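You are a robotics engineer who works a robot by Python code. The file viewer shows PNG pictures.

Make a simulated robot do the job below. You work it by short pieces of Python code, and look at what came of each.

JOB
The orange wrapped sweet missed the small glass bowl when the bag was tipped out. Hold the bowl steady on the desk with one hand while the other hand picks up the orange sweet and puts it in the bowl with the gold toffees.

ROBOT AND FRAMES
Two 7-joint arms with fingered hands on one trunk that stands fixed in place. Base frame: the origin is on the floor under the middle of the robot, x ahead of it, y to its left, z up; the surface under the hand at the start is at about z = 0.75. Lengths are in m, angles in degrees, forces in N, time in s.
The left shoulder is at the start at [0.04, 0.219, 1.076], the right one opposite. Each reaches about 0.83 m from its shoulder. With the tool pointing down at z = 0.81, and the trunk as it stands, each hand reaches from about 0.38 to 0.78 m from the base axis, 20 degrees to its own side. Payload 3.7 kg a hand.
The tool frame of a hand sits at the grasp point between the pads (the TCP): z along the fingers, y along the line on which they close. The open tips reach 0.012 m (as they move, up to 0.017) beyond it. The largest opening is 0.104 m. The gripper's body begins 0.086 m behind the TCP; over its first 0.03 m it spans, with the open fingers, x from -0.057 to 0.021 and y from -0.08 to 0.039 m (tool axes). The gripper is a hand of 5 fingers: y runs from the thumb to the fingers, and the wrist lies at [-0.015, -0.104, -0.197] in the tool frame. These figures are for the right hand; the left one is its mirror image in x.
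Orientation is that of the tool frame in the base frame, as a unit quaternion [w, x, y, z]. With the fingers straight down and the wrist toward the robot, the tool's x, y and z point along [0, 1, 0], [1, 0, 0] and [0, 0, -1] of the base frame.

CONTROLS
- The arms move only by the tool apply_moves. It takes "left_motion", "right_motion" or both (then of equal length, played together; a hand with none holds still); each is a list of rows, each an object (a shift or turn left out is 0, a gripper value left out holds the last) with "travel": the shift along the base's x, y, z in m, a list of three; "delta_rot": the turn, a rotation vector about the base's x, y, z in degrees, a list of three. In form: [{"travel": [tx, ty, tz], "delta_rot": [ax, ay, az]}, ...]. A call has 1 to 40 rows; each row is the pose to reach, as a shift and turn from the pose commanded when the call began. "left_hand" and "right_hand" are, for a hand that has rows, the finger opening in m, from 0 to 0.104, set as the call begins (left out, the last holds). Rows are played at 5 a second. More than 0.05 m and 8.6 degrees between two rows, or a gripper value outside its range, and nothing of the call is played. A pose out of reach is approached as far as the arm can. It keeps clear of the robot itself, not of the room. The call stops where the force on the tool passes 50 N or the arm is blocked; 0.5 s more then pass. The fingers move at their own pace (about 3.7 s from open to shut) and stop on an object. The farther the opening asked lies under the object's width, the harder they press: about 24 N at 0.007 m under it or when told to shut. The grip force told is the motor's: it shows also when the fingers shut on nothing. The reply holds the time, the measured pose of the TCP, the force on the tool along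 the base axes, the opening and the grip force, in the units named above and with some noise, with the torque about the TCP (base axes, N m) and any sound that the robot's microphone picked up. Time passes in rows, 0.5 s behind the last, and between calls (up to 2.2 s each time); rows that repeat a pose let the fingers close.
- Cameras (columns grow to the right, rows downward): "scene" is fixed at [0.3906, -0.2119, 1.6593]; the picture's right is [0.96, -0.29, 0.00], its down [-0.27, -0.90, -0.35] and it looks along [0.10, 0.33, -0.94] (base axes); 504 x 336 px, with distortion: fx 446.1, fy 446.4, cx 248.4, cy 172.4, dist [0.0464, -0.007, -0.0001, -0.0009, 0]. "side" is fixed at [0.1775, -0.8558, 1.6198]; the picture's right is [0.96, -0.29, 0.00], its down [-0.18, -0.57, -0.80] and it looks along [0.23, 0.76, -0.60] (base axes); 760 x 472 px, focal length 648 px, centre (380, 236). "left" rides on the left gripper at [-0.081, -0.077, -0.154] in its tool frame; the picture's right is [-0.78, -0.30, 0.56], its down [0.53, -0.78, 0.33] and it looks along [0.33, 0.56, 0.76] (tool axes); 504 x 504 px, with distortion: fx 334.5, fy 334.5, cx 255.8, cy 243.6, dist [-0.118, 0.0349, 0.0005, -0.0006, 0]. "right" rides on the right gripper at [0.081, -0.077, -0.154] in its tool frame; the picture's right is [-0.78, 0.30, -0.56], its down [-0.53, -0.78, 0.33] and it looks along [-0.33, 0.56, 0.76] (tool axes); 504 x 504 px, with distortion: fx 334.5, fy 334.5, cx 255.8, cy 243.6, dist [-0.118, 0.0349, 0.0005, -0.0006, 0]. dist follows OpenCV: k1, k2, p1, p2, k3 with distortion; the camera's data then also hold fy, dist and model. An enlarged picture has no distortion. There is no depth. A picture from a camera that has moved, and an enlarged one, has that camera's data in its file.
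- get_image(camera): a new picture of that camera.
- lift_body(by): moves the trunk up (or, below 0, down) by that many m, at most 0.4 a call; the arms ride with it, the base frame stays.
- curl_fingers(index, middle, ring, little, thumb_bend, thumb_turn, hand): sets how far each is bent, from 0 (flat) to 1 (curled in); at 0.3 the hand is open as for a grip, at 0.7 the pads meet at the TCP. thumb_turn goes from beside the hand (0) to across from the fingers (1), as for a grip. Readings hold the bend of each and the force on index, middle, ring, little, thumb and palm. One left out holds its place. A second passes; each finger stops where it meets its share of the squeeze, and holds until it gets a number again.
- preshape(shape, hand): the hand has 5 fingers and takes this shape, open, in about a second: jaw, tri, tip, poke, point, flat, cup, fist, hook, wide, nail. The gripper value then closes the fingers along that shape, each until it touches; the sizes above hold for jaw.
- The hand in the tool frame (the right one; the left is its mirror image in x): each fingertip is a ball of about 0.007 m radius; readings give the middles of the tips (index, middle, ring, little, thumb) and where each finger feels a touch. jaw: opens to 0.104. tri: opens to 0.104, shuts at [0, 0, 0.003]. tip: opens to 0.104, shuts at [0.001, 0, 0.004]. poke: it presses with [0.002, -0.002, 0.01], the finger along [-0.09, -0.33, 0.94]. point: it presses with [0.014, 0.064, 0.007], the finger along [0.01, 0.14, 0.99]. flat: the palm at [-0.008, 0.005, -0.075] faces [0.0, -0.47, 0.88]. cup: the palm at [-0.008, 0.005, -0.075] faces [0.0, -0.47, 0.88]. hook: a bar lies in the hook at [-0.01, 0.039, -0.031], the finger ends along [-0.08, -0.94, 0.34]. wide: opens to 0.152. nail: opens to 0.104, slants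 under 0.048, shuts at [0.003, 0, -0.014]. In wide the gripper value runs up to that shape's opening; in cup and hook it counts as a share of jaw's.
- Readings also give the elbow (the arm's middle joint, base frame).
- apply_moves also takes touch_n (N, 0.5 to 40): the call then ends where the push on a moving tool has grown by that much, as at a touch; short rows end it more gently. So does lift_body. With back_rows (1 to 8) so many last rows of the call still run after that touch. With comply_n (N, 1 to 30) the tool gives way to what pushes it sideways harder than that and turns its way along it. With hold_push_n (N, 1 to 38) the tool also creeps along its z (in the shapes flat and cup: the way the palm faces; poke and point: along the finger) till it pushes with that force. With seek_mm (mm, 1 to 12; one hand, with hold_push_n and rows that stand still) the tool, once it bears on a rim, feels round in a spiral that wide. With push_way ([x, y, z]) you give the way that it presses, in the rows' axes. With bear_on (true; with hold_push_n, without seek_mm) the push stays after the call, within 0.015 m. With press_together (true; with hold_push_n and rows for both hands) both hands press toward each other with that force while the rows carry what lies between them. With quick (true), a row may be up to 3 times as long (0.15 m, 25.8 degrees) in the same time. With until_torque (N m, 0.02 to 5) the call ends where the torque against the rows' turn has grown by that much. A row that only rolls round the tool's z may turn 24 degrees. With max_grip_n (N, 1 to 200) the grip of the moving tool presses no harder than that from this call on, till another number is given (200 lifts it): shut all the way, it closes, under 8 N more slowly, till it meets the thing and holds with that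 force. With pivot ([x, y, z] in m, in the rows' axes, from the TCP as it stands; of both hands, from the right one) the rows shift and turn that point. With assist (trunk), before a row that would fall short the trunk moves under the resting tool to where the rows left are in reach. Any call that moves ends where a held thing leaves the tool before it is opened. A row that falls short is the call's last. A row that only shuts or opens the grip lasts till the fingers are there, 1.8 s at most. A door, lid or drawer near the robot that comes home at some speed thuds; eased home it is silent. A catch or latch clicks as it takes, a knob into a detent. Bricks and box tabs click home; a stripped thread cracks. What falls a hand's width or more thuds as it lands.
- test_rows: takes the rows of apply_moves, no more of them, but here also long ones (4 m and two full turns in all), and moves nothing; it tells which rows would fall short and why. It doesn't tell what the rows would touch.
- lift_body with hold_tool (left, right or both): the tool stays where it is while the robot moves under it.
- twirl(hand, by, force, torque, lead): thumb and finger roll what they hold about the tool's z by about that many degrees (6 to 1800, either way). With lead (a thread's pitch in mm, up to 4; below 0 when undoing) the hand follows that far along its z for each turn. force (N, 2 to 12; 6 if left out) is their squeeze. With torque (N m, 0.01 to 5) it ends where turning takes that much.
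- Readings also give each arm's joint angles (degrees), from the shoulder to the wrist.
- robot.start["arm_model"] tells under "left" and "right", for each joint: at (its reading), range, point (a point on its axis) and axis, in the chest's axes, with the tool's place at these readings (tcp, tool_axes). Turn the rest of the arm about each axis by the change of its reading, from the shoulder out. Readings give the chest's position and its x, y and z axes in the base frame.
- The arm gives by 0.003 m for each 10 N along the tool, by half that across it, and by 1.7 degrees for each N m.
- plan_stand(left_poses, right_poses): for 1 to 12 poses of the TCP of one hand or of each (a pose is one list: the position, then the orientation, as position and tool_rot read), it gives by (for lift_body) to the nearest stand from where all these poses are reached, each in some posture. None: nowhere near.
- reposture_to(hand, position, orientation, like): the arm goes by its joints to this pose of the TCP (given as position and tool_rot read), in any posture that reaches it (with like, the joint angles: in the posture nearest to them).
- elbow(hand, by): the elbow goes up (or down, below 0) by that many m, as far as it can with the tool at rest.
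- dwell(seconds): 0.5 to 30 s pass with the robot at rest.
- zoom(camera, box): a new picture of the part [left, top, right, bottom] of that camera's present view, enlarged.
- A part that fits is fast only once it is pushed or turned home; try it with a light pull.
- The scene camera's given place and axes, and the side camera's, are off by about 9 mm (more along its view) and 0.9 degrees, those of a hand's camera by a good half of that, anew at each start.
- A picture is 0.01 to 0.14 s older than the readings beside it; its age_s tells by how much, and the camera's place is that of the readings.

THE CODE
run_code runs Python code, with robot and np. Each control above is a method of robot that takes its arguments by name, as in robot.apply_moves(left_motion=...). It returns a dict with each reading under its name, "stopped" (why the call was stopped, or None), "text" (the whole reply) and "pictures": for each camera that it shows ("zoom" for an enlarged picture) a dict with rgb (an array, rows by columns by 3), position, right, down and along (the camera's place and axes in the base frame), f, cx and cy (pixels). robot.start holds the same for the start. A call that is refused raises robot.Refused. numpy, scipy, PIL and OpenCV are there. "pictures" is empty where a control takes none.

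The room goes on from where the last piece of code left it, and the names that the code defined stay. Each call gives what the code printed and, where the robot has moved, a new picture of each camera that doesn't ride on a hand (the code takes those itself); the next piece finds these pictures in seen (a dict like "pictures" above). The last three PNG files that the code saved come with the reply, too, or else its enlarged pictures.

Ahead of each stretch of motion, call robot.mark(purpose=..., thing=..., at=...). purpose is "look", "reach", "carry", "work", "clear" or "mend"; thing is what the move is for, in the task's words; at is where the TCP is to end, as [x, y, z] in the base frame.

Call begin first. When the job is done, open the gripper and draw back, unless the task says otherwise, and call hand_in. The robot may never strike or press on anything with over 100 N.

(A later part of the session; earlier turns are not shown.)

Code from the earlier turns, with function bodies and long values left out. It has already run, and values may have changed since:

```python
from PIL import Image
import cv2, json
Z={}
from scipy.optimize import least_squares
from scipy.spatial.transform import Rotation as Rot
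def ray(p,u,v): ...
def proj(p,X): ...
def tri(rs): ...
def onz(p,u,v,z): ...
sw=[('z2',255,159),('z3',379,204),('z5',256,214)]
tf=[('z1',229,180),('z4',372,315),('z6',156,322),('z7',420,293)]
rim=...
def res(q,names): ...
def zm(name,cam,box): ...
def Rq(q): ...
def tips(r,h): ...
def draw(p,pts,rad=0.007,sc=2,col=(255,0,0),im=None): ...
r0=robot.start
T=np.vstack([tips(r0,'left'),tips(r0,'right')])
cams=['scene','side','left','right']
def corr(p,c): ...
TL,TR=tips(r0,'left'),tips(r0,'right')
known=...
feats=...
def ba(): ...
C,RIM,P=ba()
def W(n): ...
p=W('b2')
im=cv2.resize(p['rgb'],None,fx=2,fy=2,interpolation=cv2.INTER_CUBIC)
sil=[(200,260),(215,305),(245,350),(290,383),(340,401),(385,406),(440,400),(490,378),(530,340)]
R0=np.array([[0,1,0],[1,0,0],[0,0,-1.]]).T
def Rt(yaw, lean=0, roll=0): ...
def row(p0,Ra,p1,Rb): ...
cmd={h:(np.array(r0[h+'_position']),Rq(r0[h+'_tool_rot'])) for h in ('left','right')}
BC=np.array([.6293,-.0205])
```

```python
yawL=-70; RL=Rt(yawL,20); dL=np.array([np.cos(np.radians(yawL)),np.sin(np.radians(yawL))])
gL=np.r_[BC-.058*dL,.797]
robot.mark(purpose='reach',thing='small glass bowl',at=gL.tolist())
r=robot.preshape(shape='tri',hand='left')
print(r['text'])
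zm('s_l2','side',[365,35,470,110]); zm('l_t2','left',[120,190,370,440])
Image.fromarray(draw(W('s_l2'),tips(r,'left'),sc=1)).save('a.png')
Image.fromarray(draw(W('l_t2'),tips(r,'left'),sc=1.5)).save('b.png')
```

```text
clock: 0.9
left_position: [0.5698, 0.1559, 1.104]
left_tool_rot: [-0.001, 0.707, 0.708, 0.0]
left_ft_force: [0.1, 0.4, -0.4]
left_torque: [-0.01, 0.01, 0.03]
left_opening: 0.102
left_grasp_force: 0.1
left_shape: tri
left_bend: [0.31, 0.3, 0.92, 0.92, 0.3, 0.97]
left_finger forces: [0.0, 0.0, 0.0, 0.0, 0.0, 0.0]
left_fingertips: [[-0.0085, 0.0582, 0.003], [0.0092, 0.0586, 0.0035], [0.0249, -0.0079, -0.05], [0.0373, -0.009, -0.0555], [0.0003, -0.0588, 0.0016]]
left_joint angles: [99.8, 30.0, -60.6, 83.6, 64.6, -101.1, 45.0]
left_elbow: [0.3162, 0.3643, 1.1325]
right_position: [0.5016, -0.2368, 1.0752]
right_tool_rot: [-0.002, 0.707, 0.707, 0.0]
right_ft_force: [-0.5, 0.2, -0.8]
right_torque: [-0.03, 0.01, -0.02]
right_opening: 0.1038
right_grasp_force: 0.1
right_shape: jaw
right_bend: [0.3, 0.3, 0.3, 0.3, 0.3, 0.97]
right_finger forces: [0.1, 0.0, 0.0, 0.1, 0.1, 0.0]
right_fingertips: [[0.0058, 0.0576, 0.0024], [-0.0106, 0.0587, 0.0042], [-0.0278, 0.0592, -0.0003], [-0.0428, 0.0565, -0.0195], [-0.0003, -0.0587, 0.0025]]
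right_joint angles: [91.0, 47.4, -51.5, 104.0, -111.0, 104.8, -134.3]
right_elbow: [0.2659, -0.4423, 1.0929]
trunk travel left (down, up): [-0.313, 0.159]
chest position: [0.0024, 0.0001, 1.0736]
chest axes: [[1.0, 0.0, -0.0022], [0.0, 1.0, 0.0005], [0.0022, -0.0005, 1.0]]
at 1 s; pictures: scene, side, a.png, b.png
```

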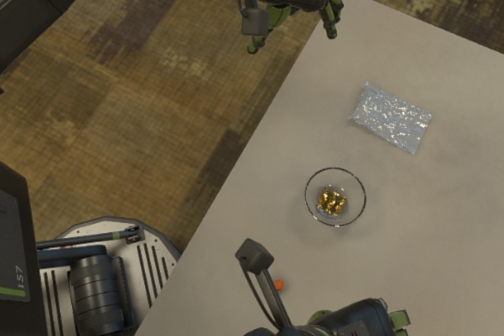

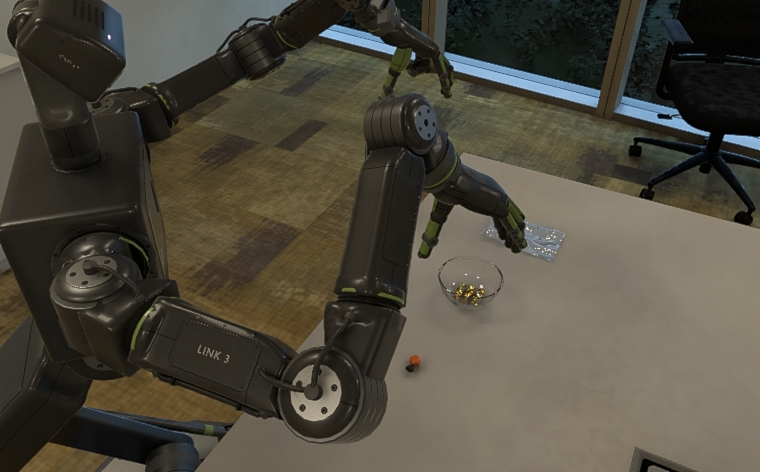

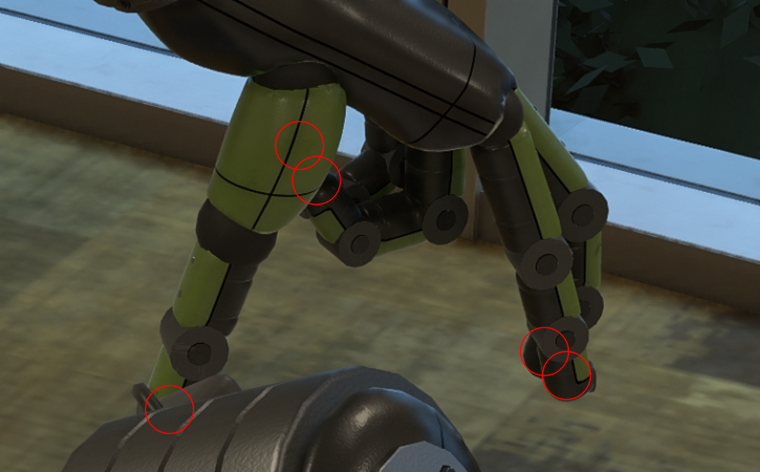

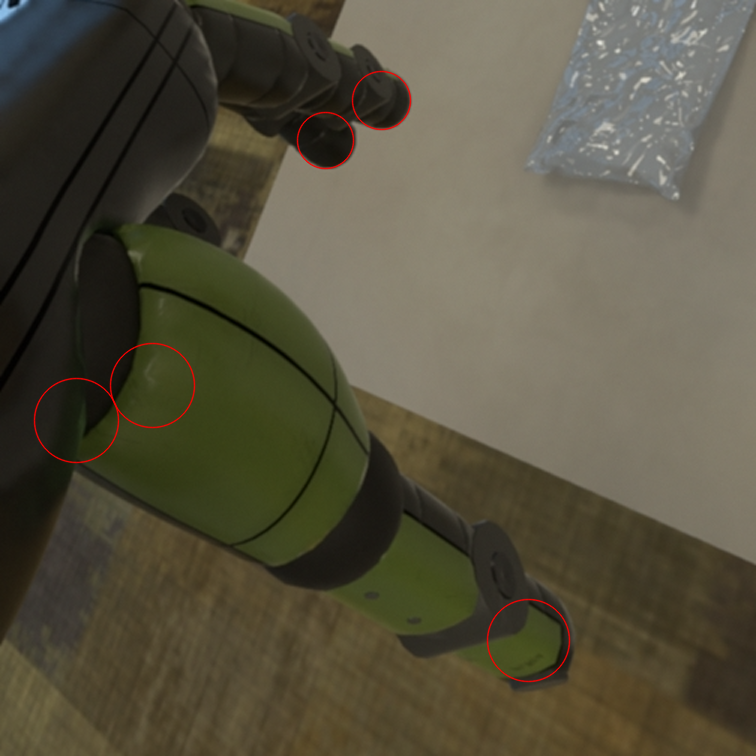

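```python
from scipy.spatial.transform import Slerp
def ease(t): return t*t*(3-2*t)
def bez(ps,t):
    ps=[np.array(p,float) for p in ps]
    while len(ps)>1: ps=[a+(b-a)*t for a,b in zip(ps,ps[1:])]
    return ps[0]
def path(h,p1,R1=None,n=10,via=(),rspan=(0,1)):
    p0,Ra=cmd[h]; R1=Ra if R1 is None else R1
    rv=Rot.from_matrix(R1@Ra.T).as_rotvec(degrees=True); rows=[]
    for i in range(1,n+1):
        t=i/n; tr=np.clip((t-rspan[0])/(rspan[1]-rspan[0]),0,1)
        rows.append({'travel':(bez([p0,*via,p1],ease(t))-p0).tolist(),'delta_rot':(rv*ease(tr)).tolist()})
    return rows
def commit(h,rows):
    p0,Ra=cmd[h]; cmd[h]=(p0+rows[-1]['travel'],Rot.from_rotvec(rows[-1]['delta_rot'],degrees=True).as_matrix()@Ra)
def steps(rows):
    a=np.array([[0,0,0]]+[r['travel'] for r in rows]); b=np.array([[0,0,0]]+[r['delta_rot'] for r in rows])
    return np.linalg.norm(np.diff(a,axis=0),axis=1).max(),np.linalg.norm(np.diff(b,axis=0),axis=1).max()
RR=Rt(-30); gR=np.array([.4736,-.1482,.764])
preL=gL-.045*RL[:,2]; preR=gR+[0,0,.045]
rl=path('left',preL,RL,16,via=[preL-.08*RL[:,2]]); rr=path('right',preR,RR,16,via=[preR+[0,0,.08]])
print(steps(rl),steps(rr))
t=robot.test_rows(left_motion=rl,right_motion=rr); print(t['text'])
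if t['text'].startswith('every row'):
    robot.mark(purpose='reach',thing='orange wrapped sweet',at=gR.tolist())
    robot.preshape(shape='tri',hand='right')
    robot.mark(purpose='reach',thing='small glass bowl (left hand) and orange wrapped sweet (right hand)',at=preL.tolist())
    r=robot.apply_moves(left_motion=rl,right_motion=rr,left_hand=.03,right_hand=.038)
    commit('left',rl);commit('right',rr); print(r['text']); print(cmd)
    Z['L1']=robot.get_image(camera='left')['pictures']['left'];Z['L1']['cam']='left'
    Z['R1']=robot.get_image(camera='right')['pictures']['right'];Z['R1']['cam']='right'
    def ring(q,n=48): a=np.linspace(0,2*np.pi,n,endpoint=False); return np.c_[q[0]+q[3]*np.cos(a),q[1]+q[3]*np.sin(a),np.full(n,q[2])]
    Image.fromarray(draw(W('L1'),ring(RIM),rad=.0005,im=draw(W('L1'),tips(r,'left')[[0,1,4]]))).save('a.png')
    Image.fromarray(draw(W('R1'),P['sweet'],rad=.01,im=draw(W('R1'),tips(r,'right')[[0,1,4]]))).save('b.png')
```

```text
(np.float64(0.029204547315561054), np.float64(6.764496942226773)) (np.float64(0.028899671529041583), np.float64(2.7978914586593935))
every row is in reach
left fingertips at the last pose, as now bent (base frame): [[0.613, -0.006, 0.857], [0.63, -0.001, 0.857], [0.617, 0.081, 0.884], [0.628, 0.088, 0.89], [0.584, 0.1, 0.818]]
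right fingertips at the last pose, as now bent (base frame): [[0.526, -0.171, 0.807], [0.518, -0.186, 0.806], [0.509, -0.201, 0.81], [0.5, -0.213, 0.829], [0.421, -0.118, 0.808]]
clock: 6.2
left_position: [0.6029, 0.0492, 0.8397]
left_tool_rot: [0.173, 0.97, 0.17, 0.031]
left_ft_force: [-0.2, 0.9, 0.6]
left_torque: [-0.03, 0.01, 0.0]
left_opening: 0.0295
left_grasp_force: 0.0
left_shape: tri
left_bend: [0.59, 0.59, 0.95, 0.96, 0.59, 1.0]
left_finger forces: [0.1, 0.0, 0.0, 0.0, 0.0, 0.1]
left_fingertips: [[-0.0087, 0.0222, 0.0038], [0.0085, 0.0225, 0.004], [0.0247, -0.0073, -0.0552], [0.0364, -0.0084, -0.0628], [0.0003, -0.0226, 0.0024]]
left_joint angles: [61.9, 27.0, -54.3, 69.4, 97.6, -56.1, -47.5]
left_elbow: [0.3021, 0.3485, 0.9511]
right_position: [0.4738, -0.1475, 0.8093]
right_tool_rot: [0.002, 0.866, 0.501, -0.001]
right_ft_force: [0.7, -0.1, -1.2]
right_torque: [0.03, -0.02, -0.01]
right_opening: 0.0367
right_grasp_force: 0.1
right_shape: tri
right_bend: [0.55, 0.55, 0.95, 0.96, 0.56, 1.0]
right_finger forces: [0.0, 0.1, 0.0, 0.0, 0.0, 0.1]
right_fingertips: [[0.0091, 0.026, 0.0039], [-0.0098, 0.0267, 0.0049], [-0.0251, -0.0075, -0.0548], [-0.0367, -0.0079, -0.0623], [0.0004, -0.0272, 0.0033]]
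right_joint angles: [75.9, 36.4, -87.1, 116.1, -138.3, 101.6, -74.3]
right_elbow: [0.3005, -0.3896, 1.0138]
left joints allow a turn about the tool's z of: [50.0, -190.0]
right joints allow a turn about the tool's z of: [270.0, -80.0]
trunk travel left (down, up): [-0.313, 0.159]
chest position: [0.0015, -0.0006, 1.0754]
chest axes: [[1.0, 0.0, -0.0024], [0.0, 1.0, 0.0], [0.0024, 0.0, 1.0]]
{'left': (array([0.6042, 0.0485, 0.8393]), array([[ 0.9397,  0.3214,  0.117 ],
       [ 0.342 , -0.883 , -0.3214],
       [-0.    ,  0.342 , -0.9397]])), 'right': (array([ 0.4736, -0.1482,  0.809 ]), array([[ 0.5  ,  0.866, -0.   ],
       [ 0.866, -0.5  , -0.   ],
       [-0.   , -0.   , -1.   ]]))}
at 6 s; pictures: scene, side, a.png, b.png
```

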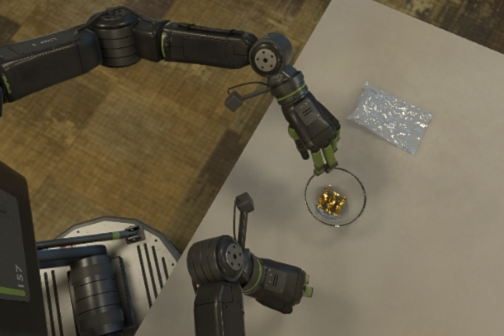

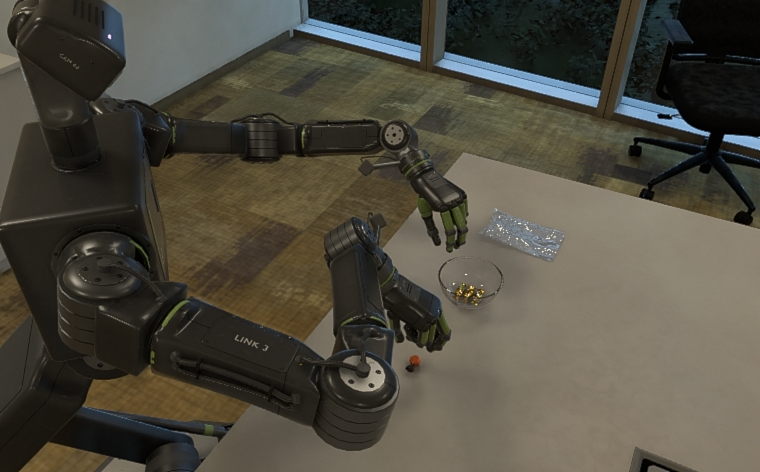

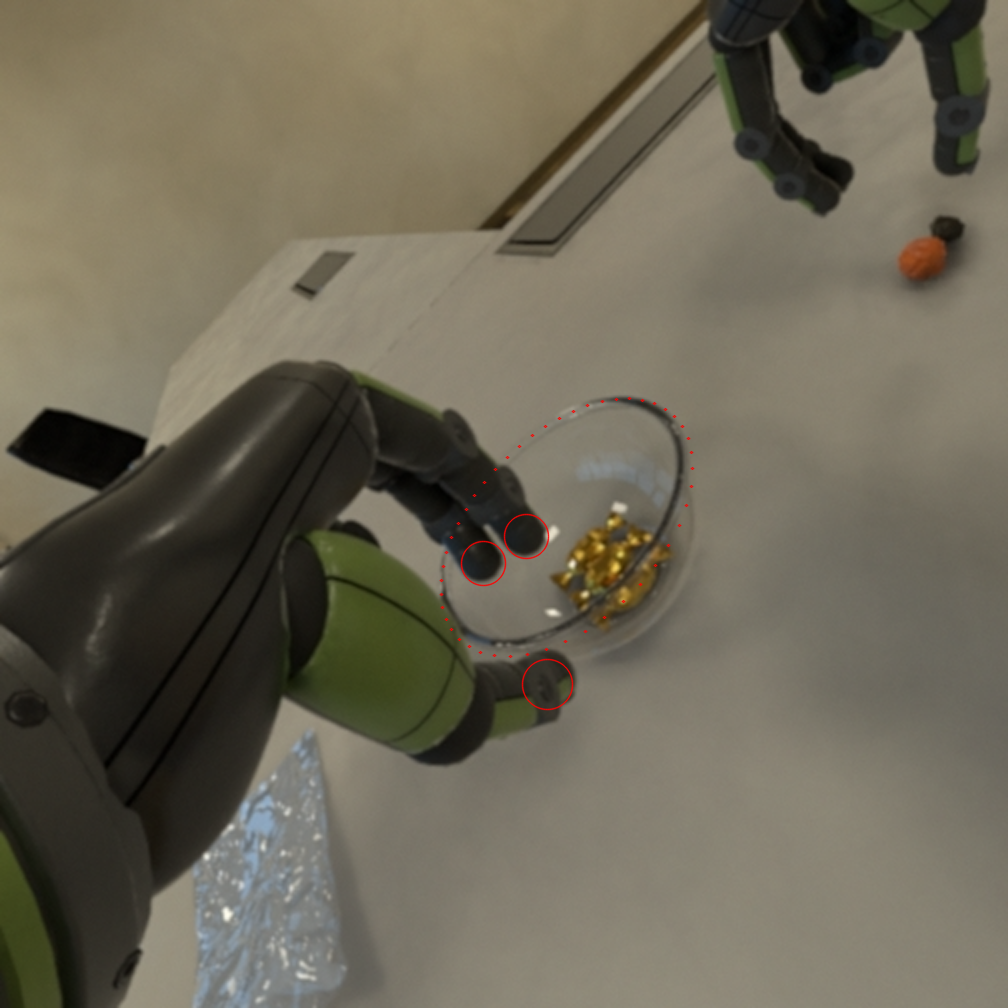

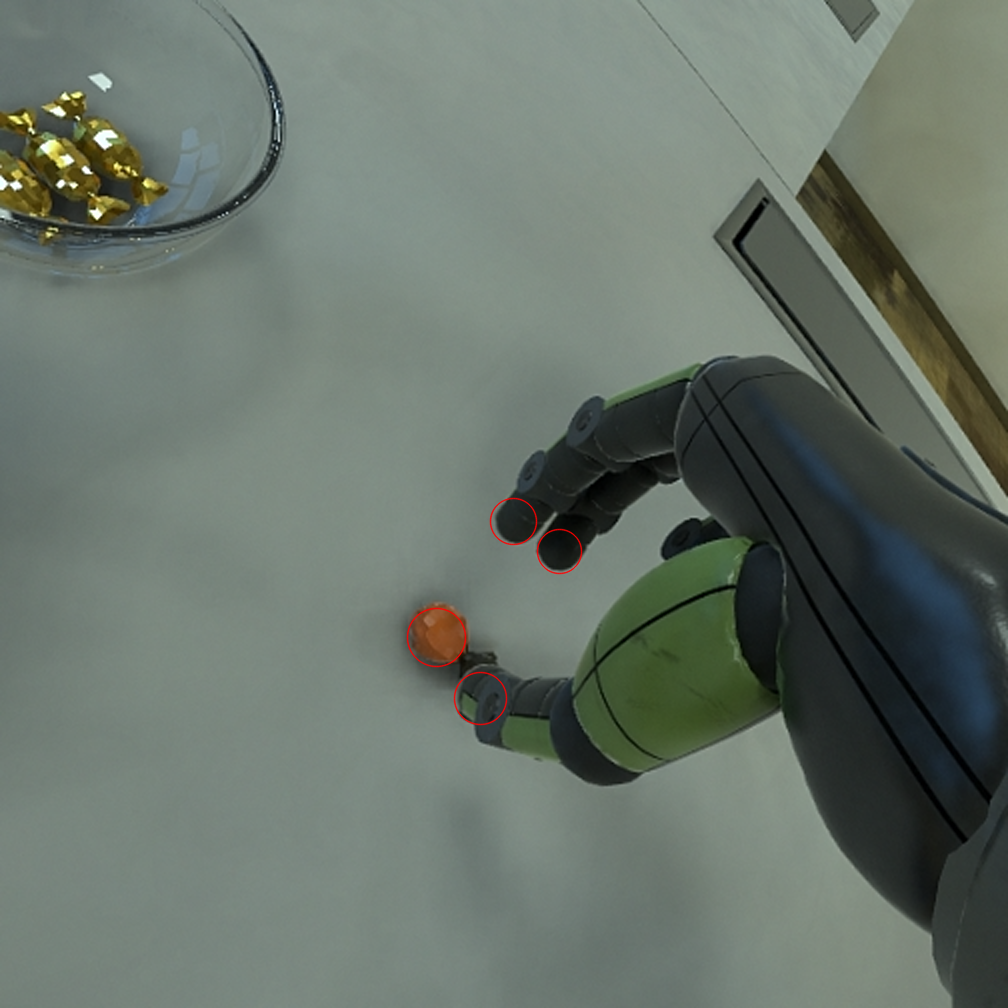

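```python
r1=r
zm('La','left',[210,185,360,335]); zm('Lb','left',[385,55,495,165]); zm('Ra','right',[0,0,150,150]); zm('Rb','right',[190,240,310,360])
Image.fromarray(np.hstack([draw(Z[n],np.zeros((0,3)),sc=1.5) for n in('La','Lb')])).save('a.png')
Image.fromarray(np.hstack([draw(Z[n],np.zeros((0,3)),sc=1.5) for n in('Ra','Rb')])).save('b.png')
zm('Sa','side',[380,225,520,385])
Image.fromarray(draw(W('Sa'),np.vstack([tips(r1,'left')[[0,1,4]],tips(r1,'right')[[0,1,4]]]),sc=2)).save('c.png')
def orange(p):
    h=cv2.cvtColor(p['rgb'],cv2.COLOR_RGB2HSV); m=((h[...,0]<16)&(h[...,1]>130)&(h[...,2]>60)).astype(np.uint8)
    cs,_=cv2.findContours(m,cv2.RETR_EXTERNAL,cv2.CHAIN_APPROX_NONE); c=cv2.convexHull(max(cs,key=cv2.contourArea)); M=cv2.moments(c)
    return M['m10']/M['m00'],M['m01']/M['m00'],np.sqrt(M['m00']/np.pi)
for n in ('Lb','Rb','z5','z3'): print(n,orange(Z[n]))
```

```text
Lb (333.4940901387905, 338.62262693867046, np.float64(49.73035954731236))
Rb (125.57139264909266, 317.625413855245, np.float64(61.62463871793258))
z5 (254.87543871414837, 212.86739096416514, np.float64(48.715083459266))
z3 (379.00324430948115, 203.6184172960627, np.float64(45.21091609477972))
at 6 s; pictures: a.png, b.png, c.png
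```

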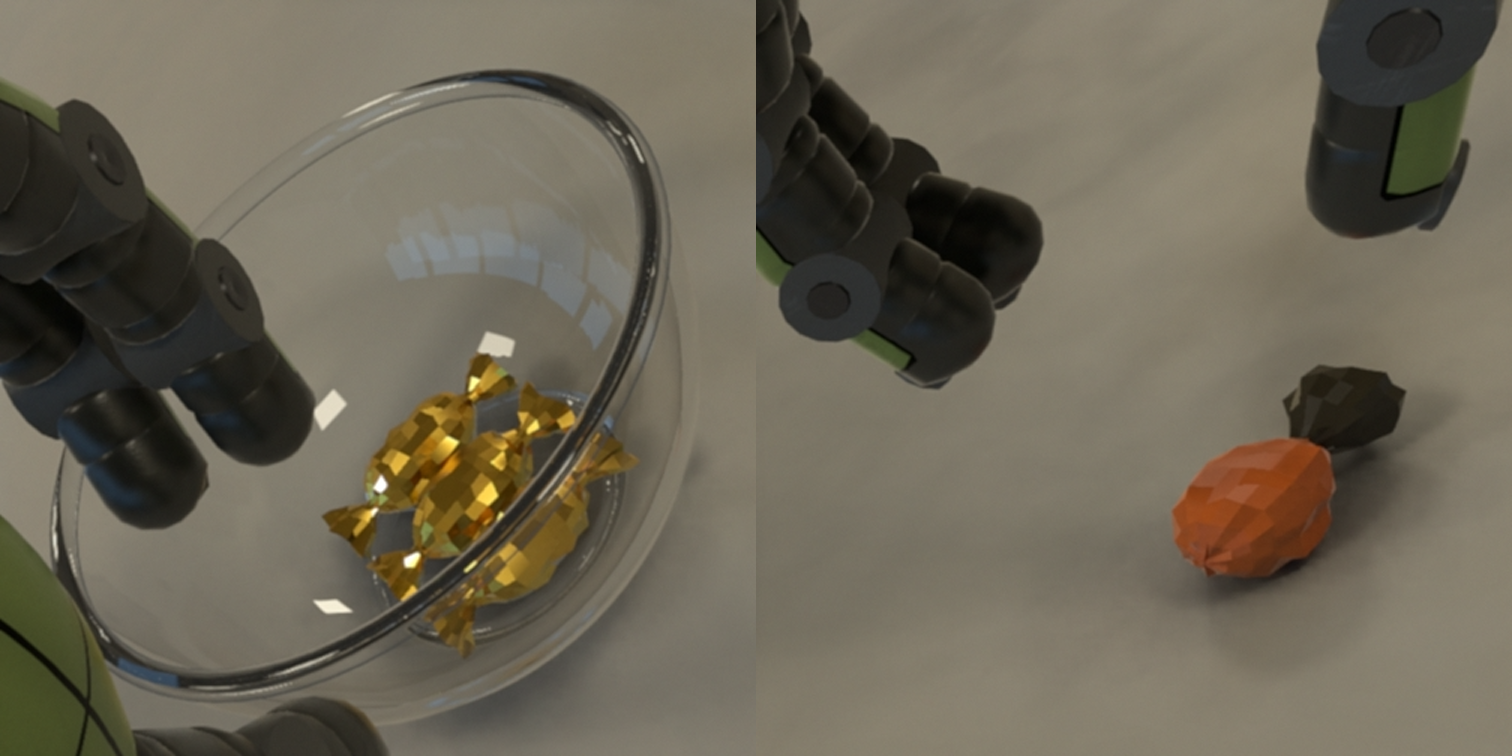

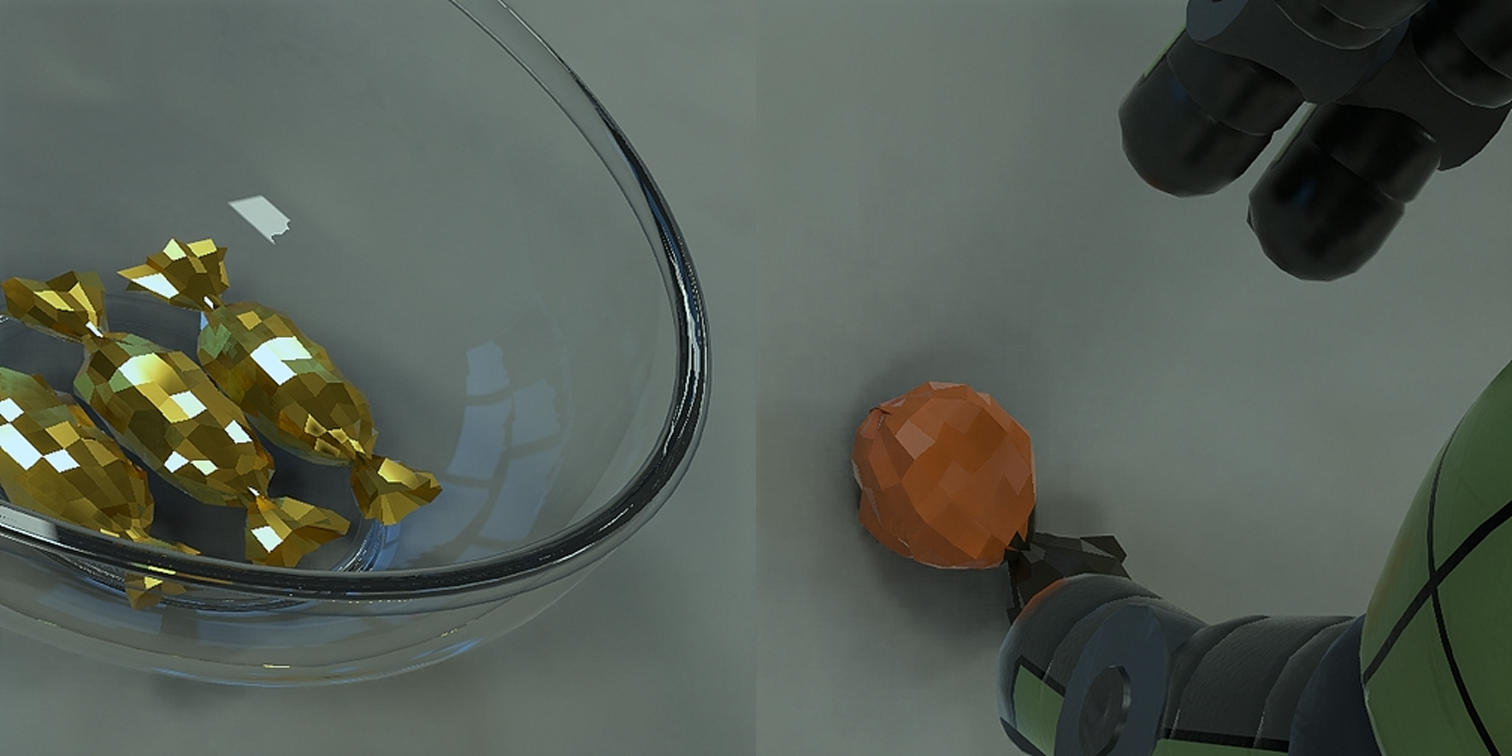

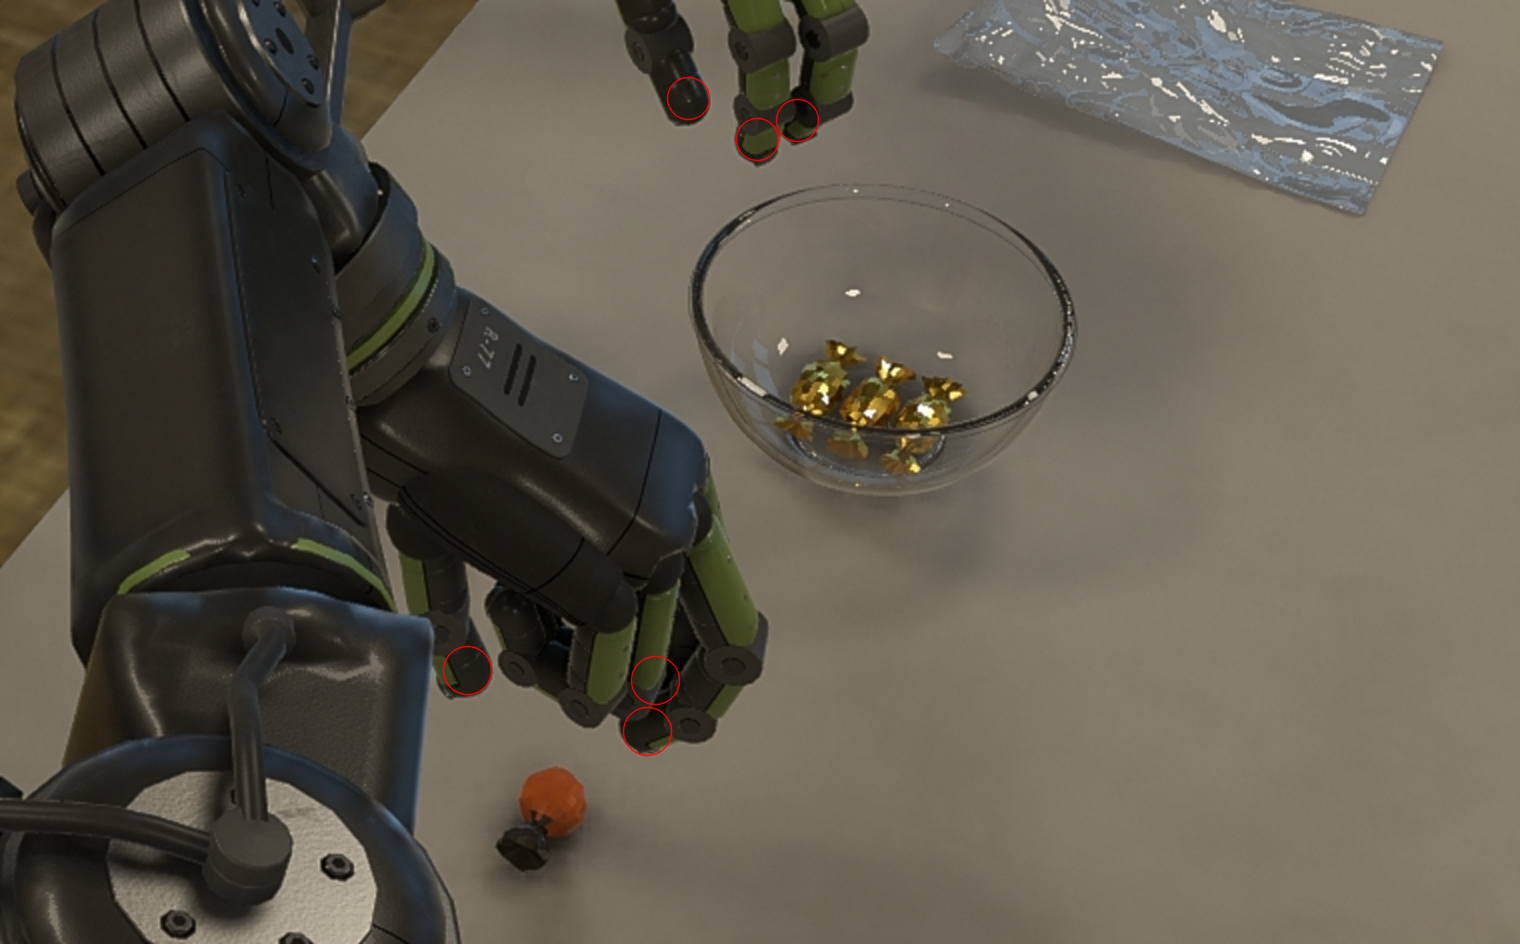

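```python
TL1,TR1=tips(r1,'left'),tips(r1,'right')
def a_(u,v): return (u/1.5,v/1.5)
def b_(u,v): return ((u-756)/1.5,v/1.5)
known+= [('La',*a_(264,413),TL1[0]),('La',*a_(153,477),TL1[1]),
 ('Lb',*b_(943,330),TR1[0]),('Lb',*b_(995,248),TR1[1]),('Lb',*b_(1372,178),TR1[4]),
 ('Rb',*b_(1189,128),TR1[0]),('Rb',*b_(1318,213),TR1[1]),
 ('Sa',686/2,100/2,TL1[4]),('Sa',758/2,140/2,TL1[0]),('Sa',466/2,670/2,TR1[4]),('Sa',645/2,731/2,TR1[1])]
rim['La']=[a_(*p) for p in [(500,69),(620,115),(670,230),(640,380),(555,515),(400,643),(230,700),(110,668),(51,530),(200,227),(340,117)]]
rim['Ra']=[a_(*p) for p in [(505,0),(640,158),(712,345),(660,508),(500,590),(300,609),(100,577)]]
feats['sweet']=[('z2',255,159),('z3',379,204),('z5',255.5,214),('Lb',333.5,338.6),('Rb',125.6,317.6)]
feats['t2']=tf+[('La',*a_(470,495)),('Ra',*a_(172,417))]
feats['t3']+=[('La',*a_(420,452)),('Ra',*a_(285,383))]
feats['neck']+=[('Rb',*b_(1020,548))]
C,RIM,P=ba()
for n in ('Lb','Rb'):
    p=W(n);h=cv2.cvtColor(p['rgb'],cv2.COLOR_RGB2HSV); m=((h[...,0]<16)&(h[...,1]>130)&(h[...,2]>40)).astype(np.uint8)
    cs,_=cv2.findContours(m,cv2.RETR_EXTERNAL,cv2.CHAIN_APPROX_NONE); c=cv2.convexHull(max(cs,key=cv2.contourArea))[:,0]
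    print(n,np.array([np.linalg.norm(np.cross(P['sweet']-p['position'],ray(p,u,v)[1])) for u,v in c]))
Image.fromarray(np.hstack([draw(W(n),ring(RIM,90),rad=.0003,sc=1.5,im=draw(W(n),TL1[[0,1,4]],sc=1.5)) for n in('La','Ra')])).save('a.png')
Image.fromarray(np.hstack([draw(W(n),P['sweet'],rad=.01,sc=1.5,im=draw(W(n),TR1[[0,1,4]],sc=1.5)) for n in('Lb','Rb')])).save('b.png')
```

```text
rms 0.5725288061666035 max 2.4679490618836724
{'scene': array([ 0.0022,  0.0018, -0.001 , -0.0124, -0.0023, -0.0039]), 'side': array([ 0.0055,  0.0027,  0.0096, -0.0112,  0.0093, -0.0009]), 'left': array([-0.001 ,  0.0001, -0.0069,  0.0057,  0.0017, -0.0018]), 'right': array([-0.0032, -0.0011, -0.0037, -0.0051,  0.0003, -0.0011])}
rim [ 0.6289 -0.0218  0.8053  0.0618] [0.0004 0.0004 0.0005 0.0002]
sweet [ 0.4737 -0.1488  0.7581] [0.0005 0.0007 0.0008]
t2 [ 0.6292 -0.0218  0.762 ] [0.0006 0.0006 0.0009]
t1 [ 0.6163 -0.0092  0.7625] [0.0007 0.0007 0.0013]
t3 [ 0.6417 -0.0347  0.7619] [0.0006 0.0006 0.0009]
neck [ 0.4654 -0.1572  0.7589] [0.0006 0.0007 0.0011]
Lb [0.0102 0.0101 0.0093 0.0091 0.0094 0.0096 0.0097 0.0098 0.0099 0.0099
 0.01   0.0098 0.0108 0.0107 0.0109 0.0109 0.011  0.0111 0.0109 0.011
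 0.01   0.0097 0.0097 0.0096 0.0094 0.0092 0.0092 0.0091 0.009  0.0095]
Rb [0.0108 0.0105 0.0105 0.0105 0.01   0.0103 0.0107 0.0109 0.0105 0.0105
 0.0103 0.0101 0.0089 0.0087 0.0089 0.009  0.0093 0.01   0.01   0.0104
 0.0107 0.0108 0.0113 0.0114 0.0114 0.0111]
at 6 s; pictures: a.png, b.png
```

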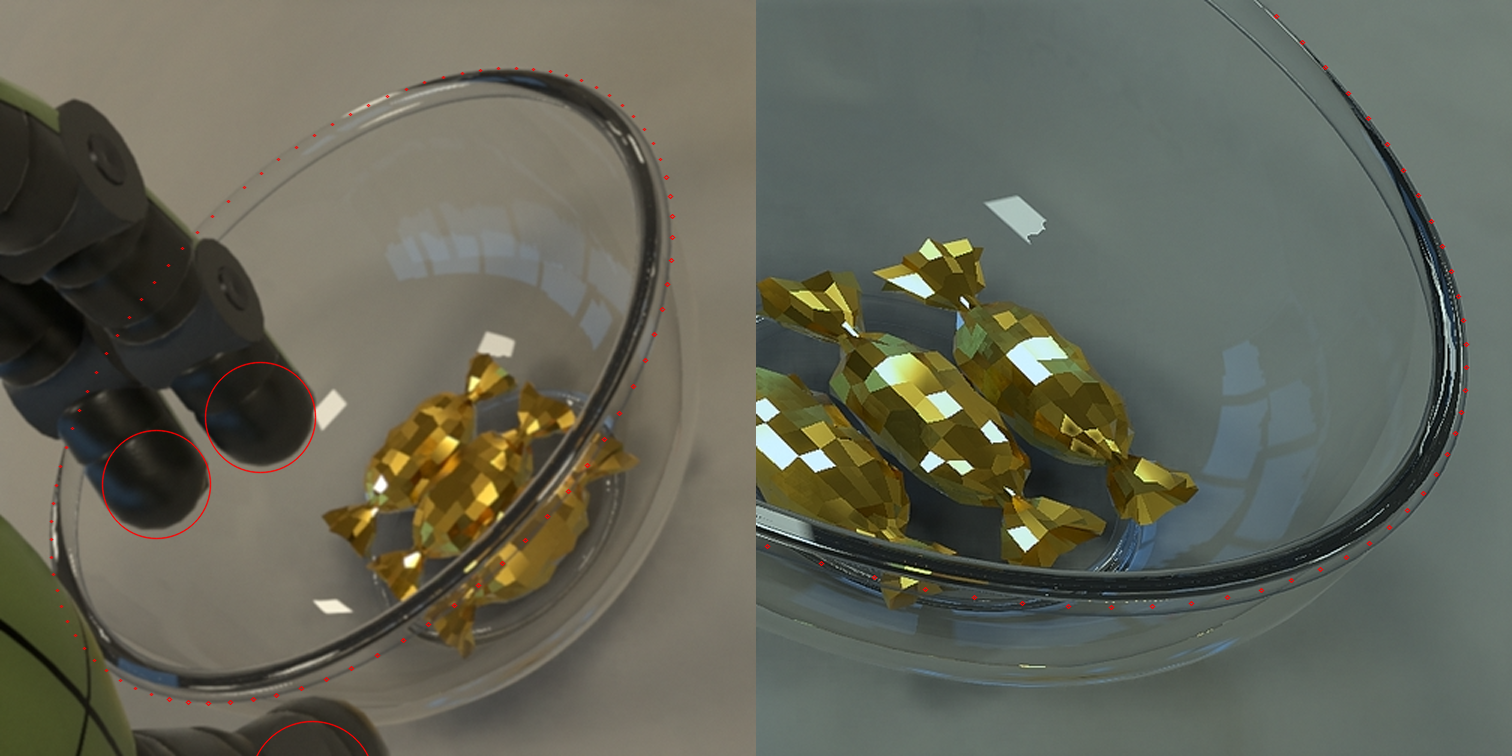

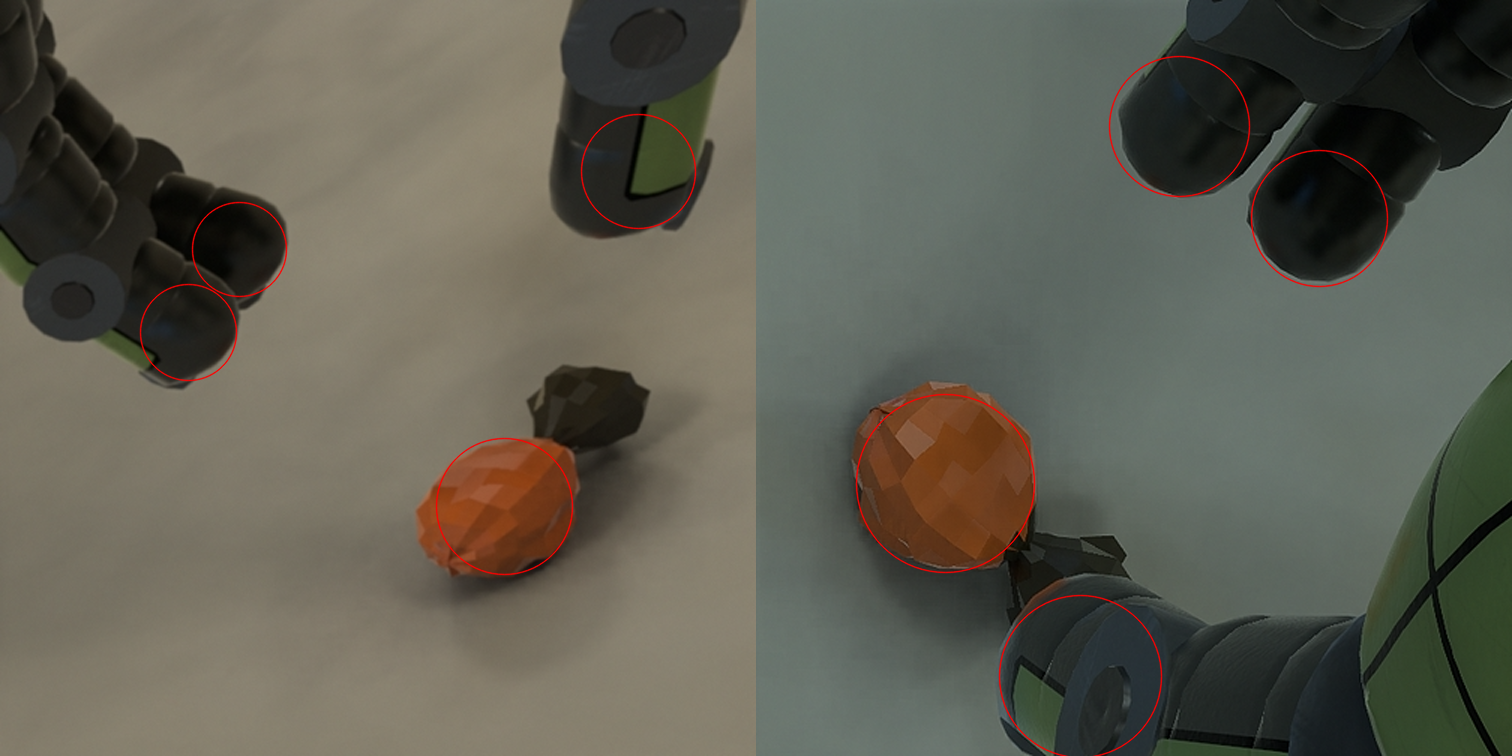

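```python
BC=RIM[:2].copy(); RIM0=RIM.copy()
gL=np.r_[BC-.0578*dL,.7975]+[.001,-.0005,0]
def show(r,hs=('left','right')):
    print('stopped:',r['stopped'],'clock',r['clock'])
    for l in r['text'].split('\n'):
        if any(k in l for k in('joint','elbow','chest','trunk','shape','clock')): continue
        if l.startswith(('left_','right_')) and not l.startswith(hs): continue
        print(l)
robot.mark(purpose='reach',thing='small glass bowl',at=gL.tolist())
rl=path('left',gL,RL,6)
r=robot.apply_moves(left_motion=rl,left_hand=.02); commit('left',rl); show(r,('left',))
if r['stopped'] is None and max(r['left_finger forces'])<.6:
    robot.mark(purpose='work',thing='small glass bowl (hold it steady on the desk)',at=gL.tolist())
    r=robot.apply_moves(left_motion=[{'travel':[0,0,0]}],left_hand=0.0,max_grip_n=6); show(r,('left',))
zm('Sb','side',[420,225,520,315]); zm('Lc','left',[200,170,370,340])
Image.fromarray(draw(W('Sb'),ring(RIM0,90),rad=.0003,sc=1.5)).save('a.png')
Image.fromarray(draw(W('Lc'),ring(RIM0,90),rad=.0003,sc=1.5)).save('b.png')
```

```text
stopped: None clock 7.7
left_position: [0.6079, 0.0306, 0.7979]
left_tool_rot: [0.174, 0.97, 0.17, 0.031]
left_ft_force: [0.1, -0.4, -0.9]
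left_torque: [0.0, -0.02, 0.0]
left_opening: 0.0179
left_grasp_force: 0.0
left_bend: [0.62, 0.62, 0.95, 0.96, 0.63, 1.0]
left_finger forces: [0.1, 0.0, 0.0, 0.1, 0.0, 0.0]
left_fingertips: [[-0.0074, 0.0166, 0.0041], [0.0083, 0.0167, 0.004], [0.0254, -0.0071, -0.0555], [0.0364, -0.0084, -0.0628], [0.0003, -0.018, 0.003]]
stopped: None clock 9.2
left_position: [0.6078, 0.0327, 0.7999]
left_tool_rot: [0.174, 0.969, 0.17, 0.031]
left_ft_force: [-0.3, -0.8, 0.1]
left_mean force: [0.05, 0.08, 0.4]
left_torque: [-0.03, 0.02, 0.03]
left_opening: 0.0
left_grasp_force: 6.0
left_bend: [0.68, 0.7, 0.98, 0.99, 0.7, 1.0]
left_finger forces: [4.6, 1.8, 0.0, 0.1, 6.1, 0.1]
left_fingertips: [[-0.0089, 0.006, 0.0045], [0.0089, 0.0073, 0.0046], [0.0248, -0.0074, -0.0605], [0.0362, -0.0063, -0.0662], [-0.0001, -0.008, 0.0036]]
left_touch: [[-0.0094, 0.0016, 0.0048], [0.0102, 0.0013, 0.0026], -, -, [0.0005, -0.0025, 0.003]]
at 9 s; pictures: scene, side, a.png, b.png
```

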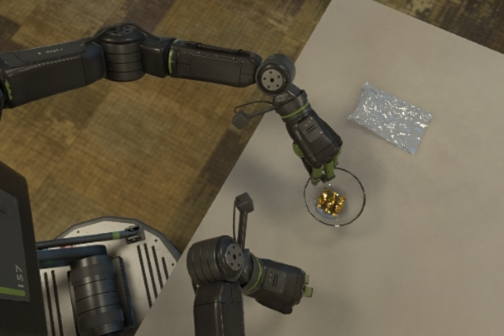

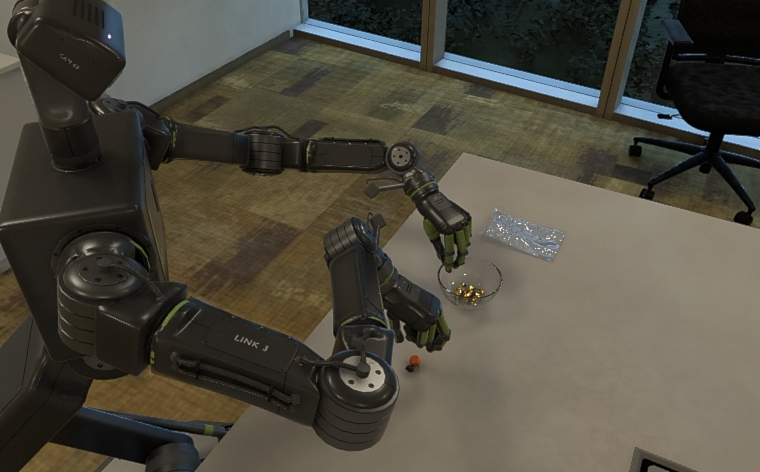

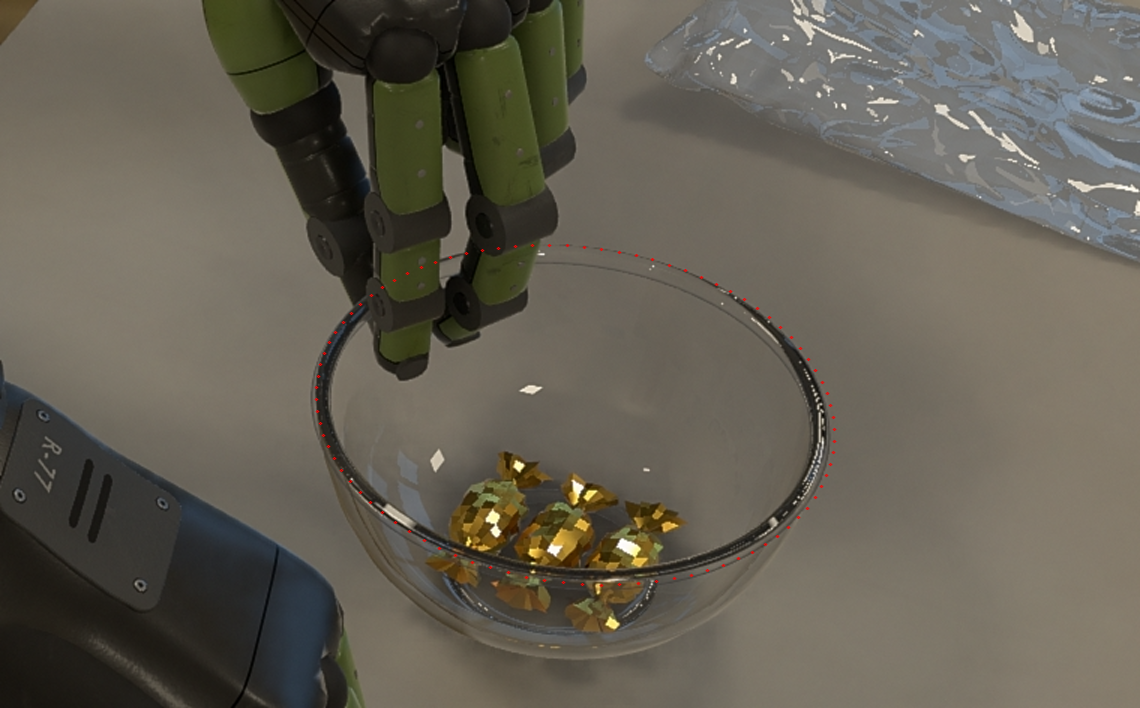

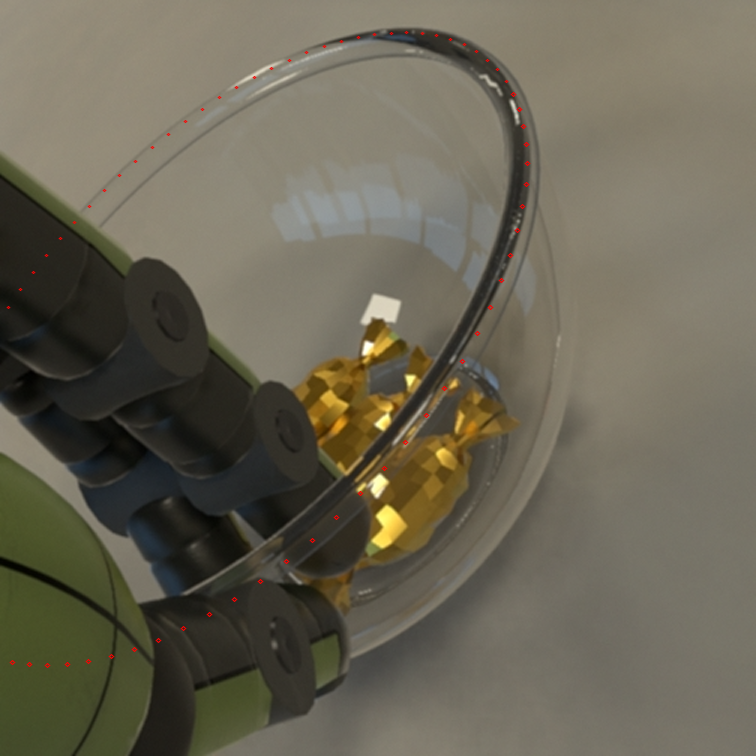

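```python
print(r['text'])
zm('b3','side',[430,255,510,315]); zm('Rc','right',[0,0,150,150])
def cmp(a,b,sc=1.5):
    g=[cv2.cvtColor(Z[n]['rgb'],cv2.COLOR_RGB2GRAY).astype(float) for n in(a,b)]
    g=[np.clip((x/np.median(x)-.5)*300,0,255).astype(np.uint8) for x in g]
    return cv2.resize(np.dstack([g[0],g[1],g[1]]),None,fx=sc,fy=sc,interpolation=cv2.INTER_CUBIC)
Image.fromarray(cmp('b2','b3',2)).save('a.png'); Image.fromarray(cmp('Ra','Rc',2)).save('b.png')
print(Z['Ra']['position'],Z['Rc']['position'])
```

```text
clock: 9.2
left_position: [0.6078, 0.0327, 0.7999]
left_tool_rot: [0.174, 0.969, 0.17, 0.031]
left_ft_force: [-0.3, -0.8, 0.1]
left_mean force: [0.05, 0.08, 0.4]
left_torque: [-0.03, 0.02, 0.03]
left_opening: 0.0
left_grasp_force: 6.0
left_shape: tri
left_bend: [0.68, 0.7, 0.98, 0.99, 0.7, 1.0]
left_finger forces: [4.6, 1.8, 0.0, 0.1, 6.1, 0.1]
left_fingertips: [[-0.0089, 0.006, 0.0045], [0.0089, 0.0073, 0.0046], [0.0248, -0.0074, -0.0605], [0.0362, -0.0063, -0.0662], [-0.0001, -0.008, 0.0036]]
left_touch: [[-0.0094, 0.0016, 0.0048], [0.0102, 0.0013, 0.0026], -, -, [0.0005, -0.0025, 0.003]]
left_joint angles: [59.2, 22.8, -54.4, 63.9, 96.7, -53.6, -52.2]
left_elbow: [0.3026, 0.3309, 0.9308]
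right_position: [0.4734, -0.1478, 0.8093]
right_tool_rot: [0.001, 0.866, 0.501, 0.0]
right_ft_force: [-0.4, 0.1, 0.5]
right_mean force: [-0.06, 0.12, -0.05]
right_torque: [0.0, 0.0, 0.0]
right_opening: 0.0367
right_grasp_force: 0.1
right_shape: tri
right_bend: [0.55, 0.55, 0.95, 0.96, 0.56, 1.0]
right_finger forces: [0.1, 0.0, 0.1, 0.0, 0.1, 0.1]
right_fingertips: [[0.0091, 0.026, 0.0039], [-0.0098, 0.0267, 0.0049], [-0.0251, -0.0075, -0.0548], [-0.0367, -0.0079, -0.0623], [0.0004, -0.0272, 0.0033]]
right_joint angles: [75.9, 36.5, -87.2, 116.2, -138.3, 101.7, -74.3]
right_elbow: [0.3005, -0.3896, 1.0138]
left joints allow a turn about the tool's z of: [40.0, -180.0]
trunk travel left (down, up): [-0.313, 0.159]
chest position: [0.0016, -0.0008, 1.0754]
chest axes: [[1.0, 0.0, -0.0024], [0.0, 1.0, 0.0002], [0.0024, -0.0002, 1.0]]
[ 0.4466 -0.0395  0.9626] [ 0.4462 -0.0399  0.9627]
at 9 s; pictures: a.png, b.png
```

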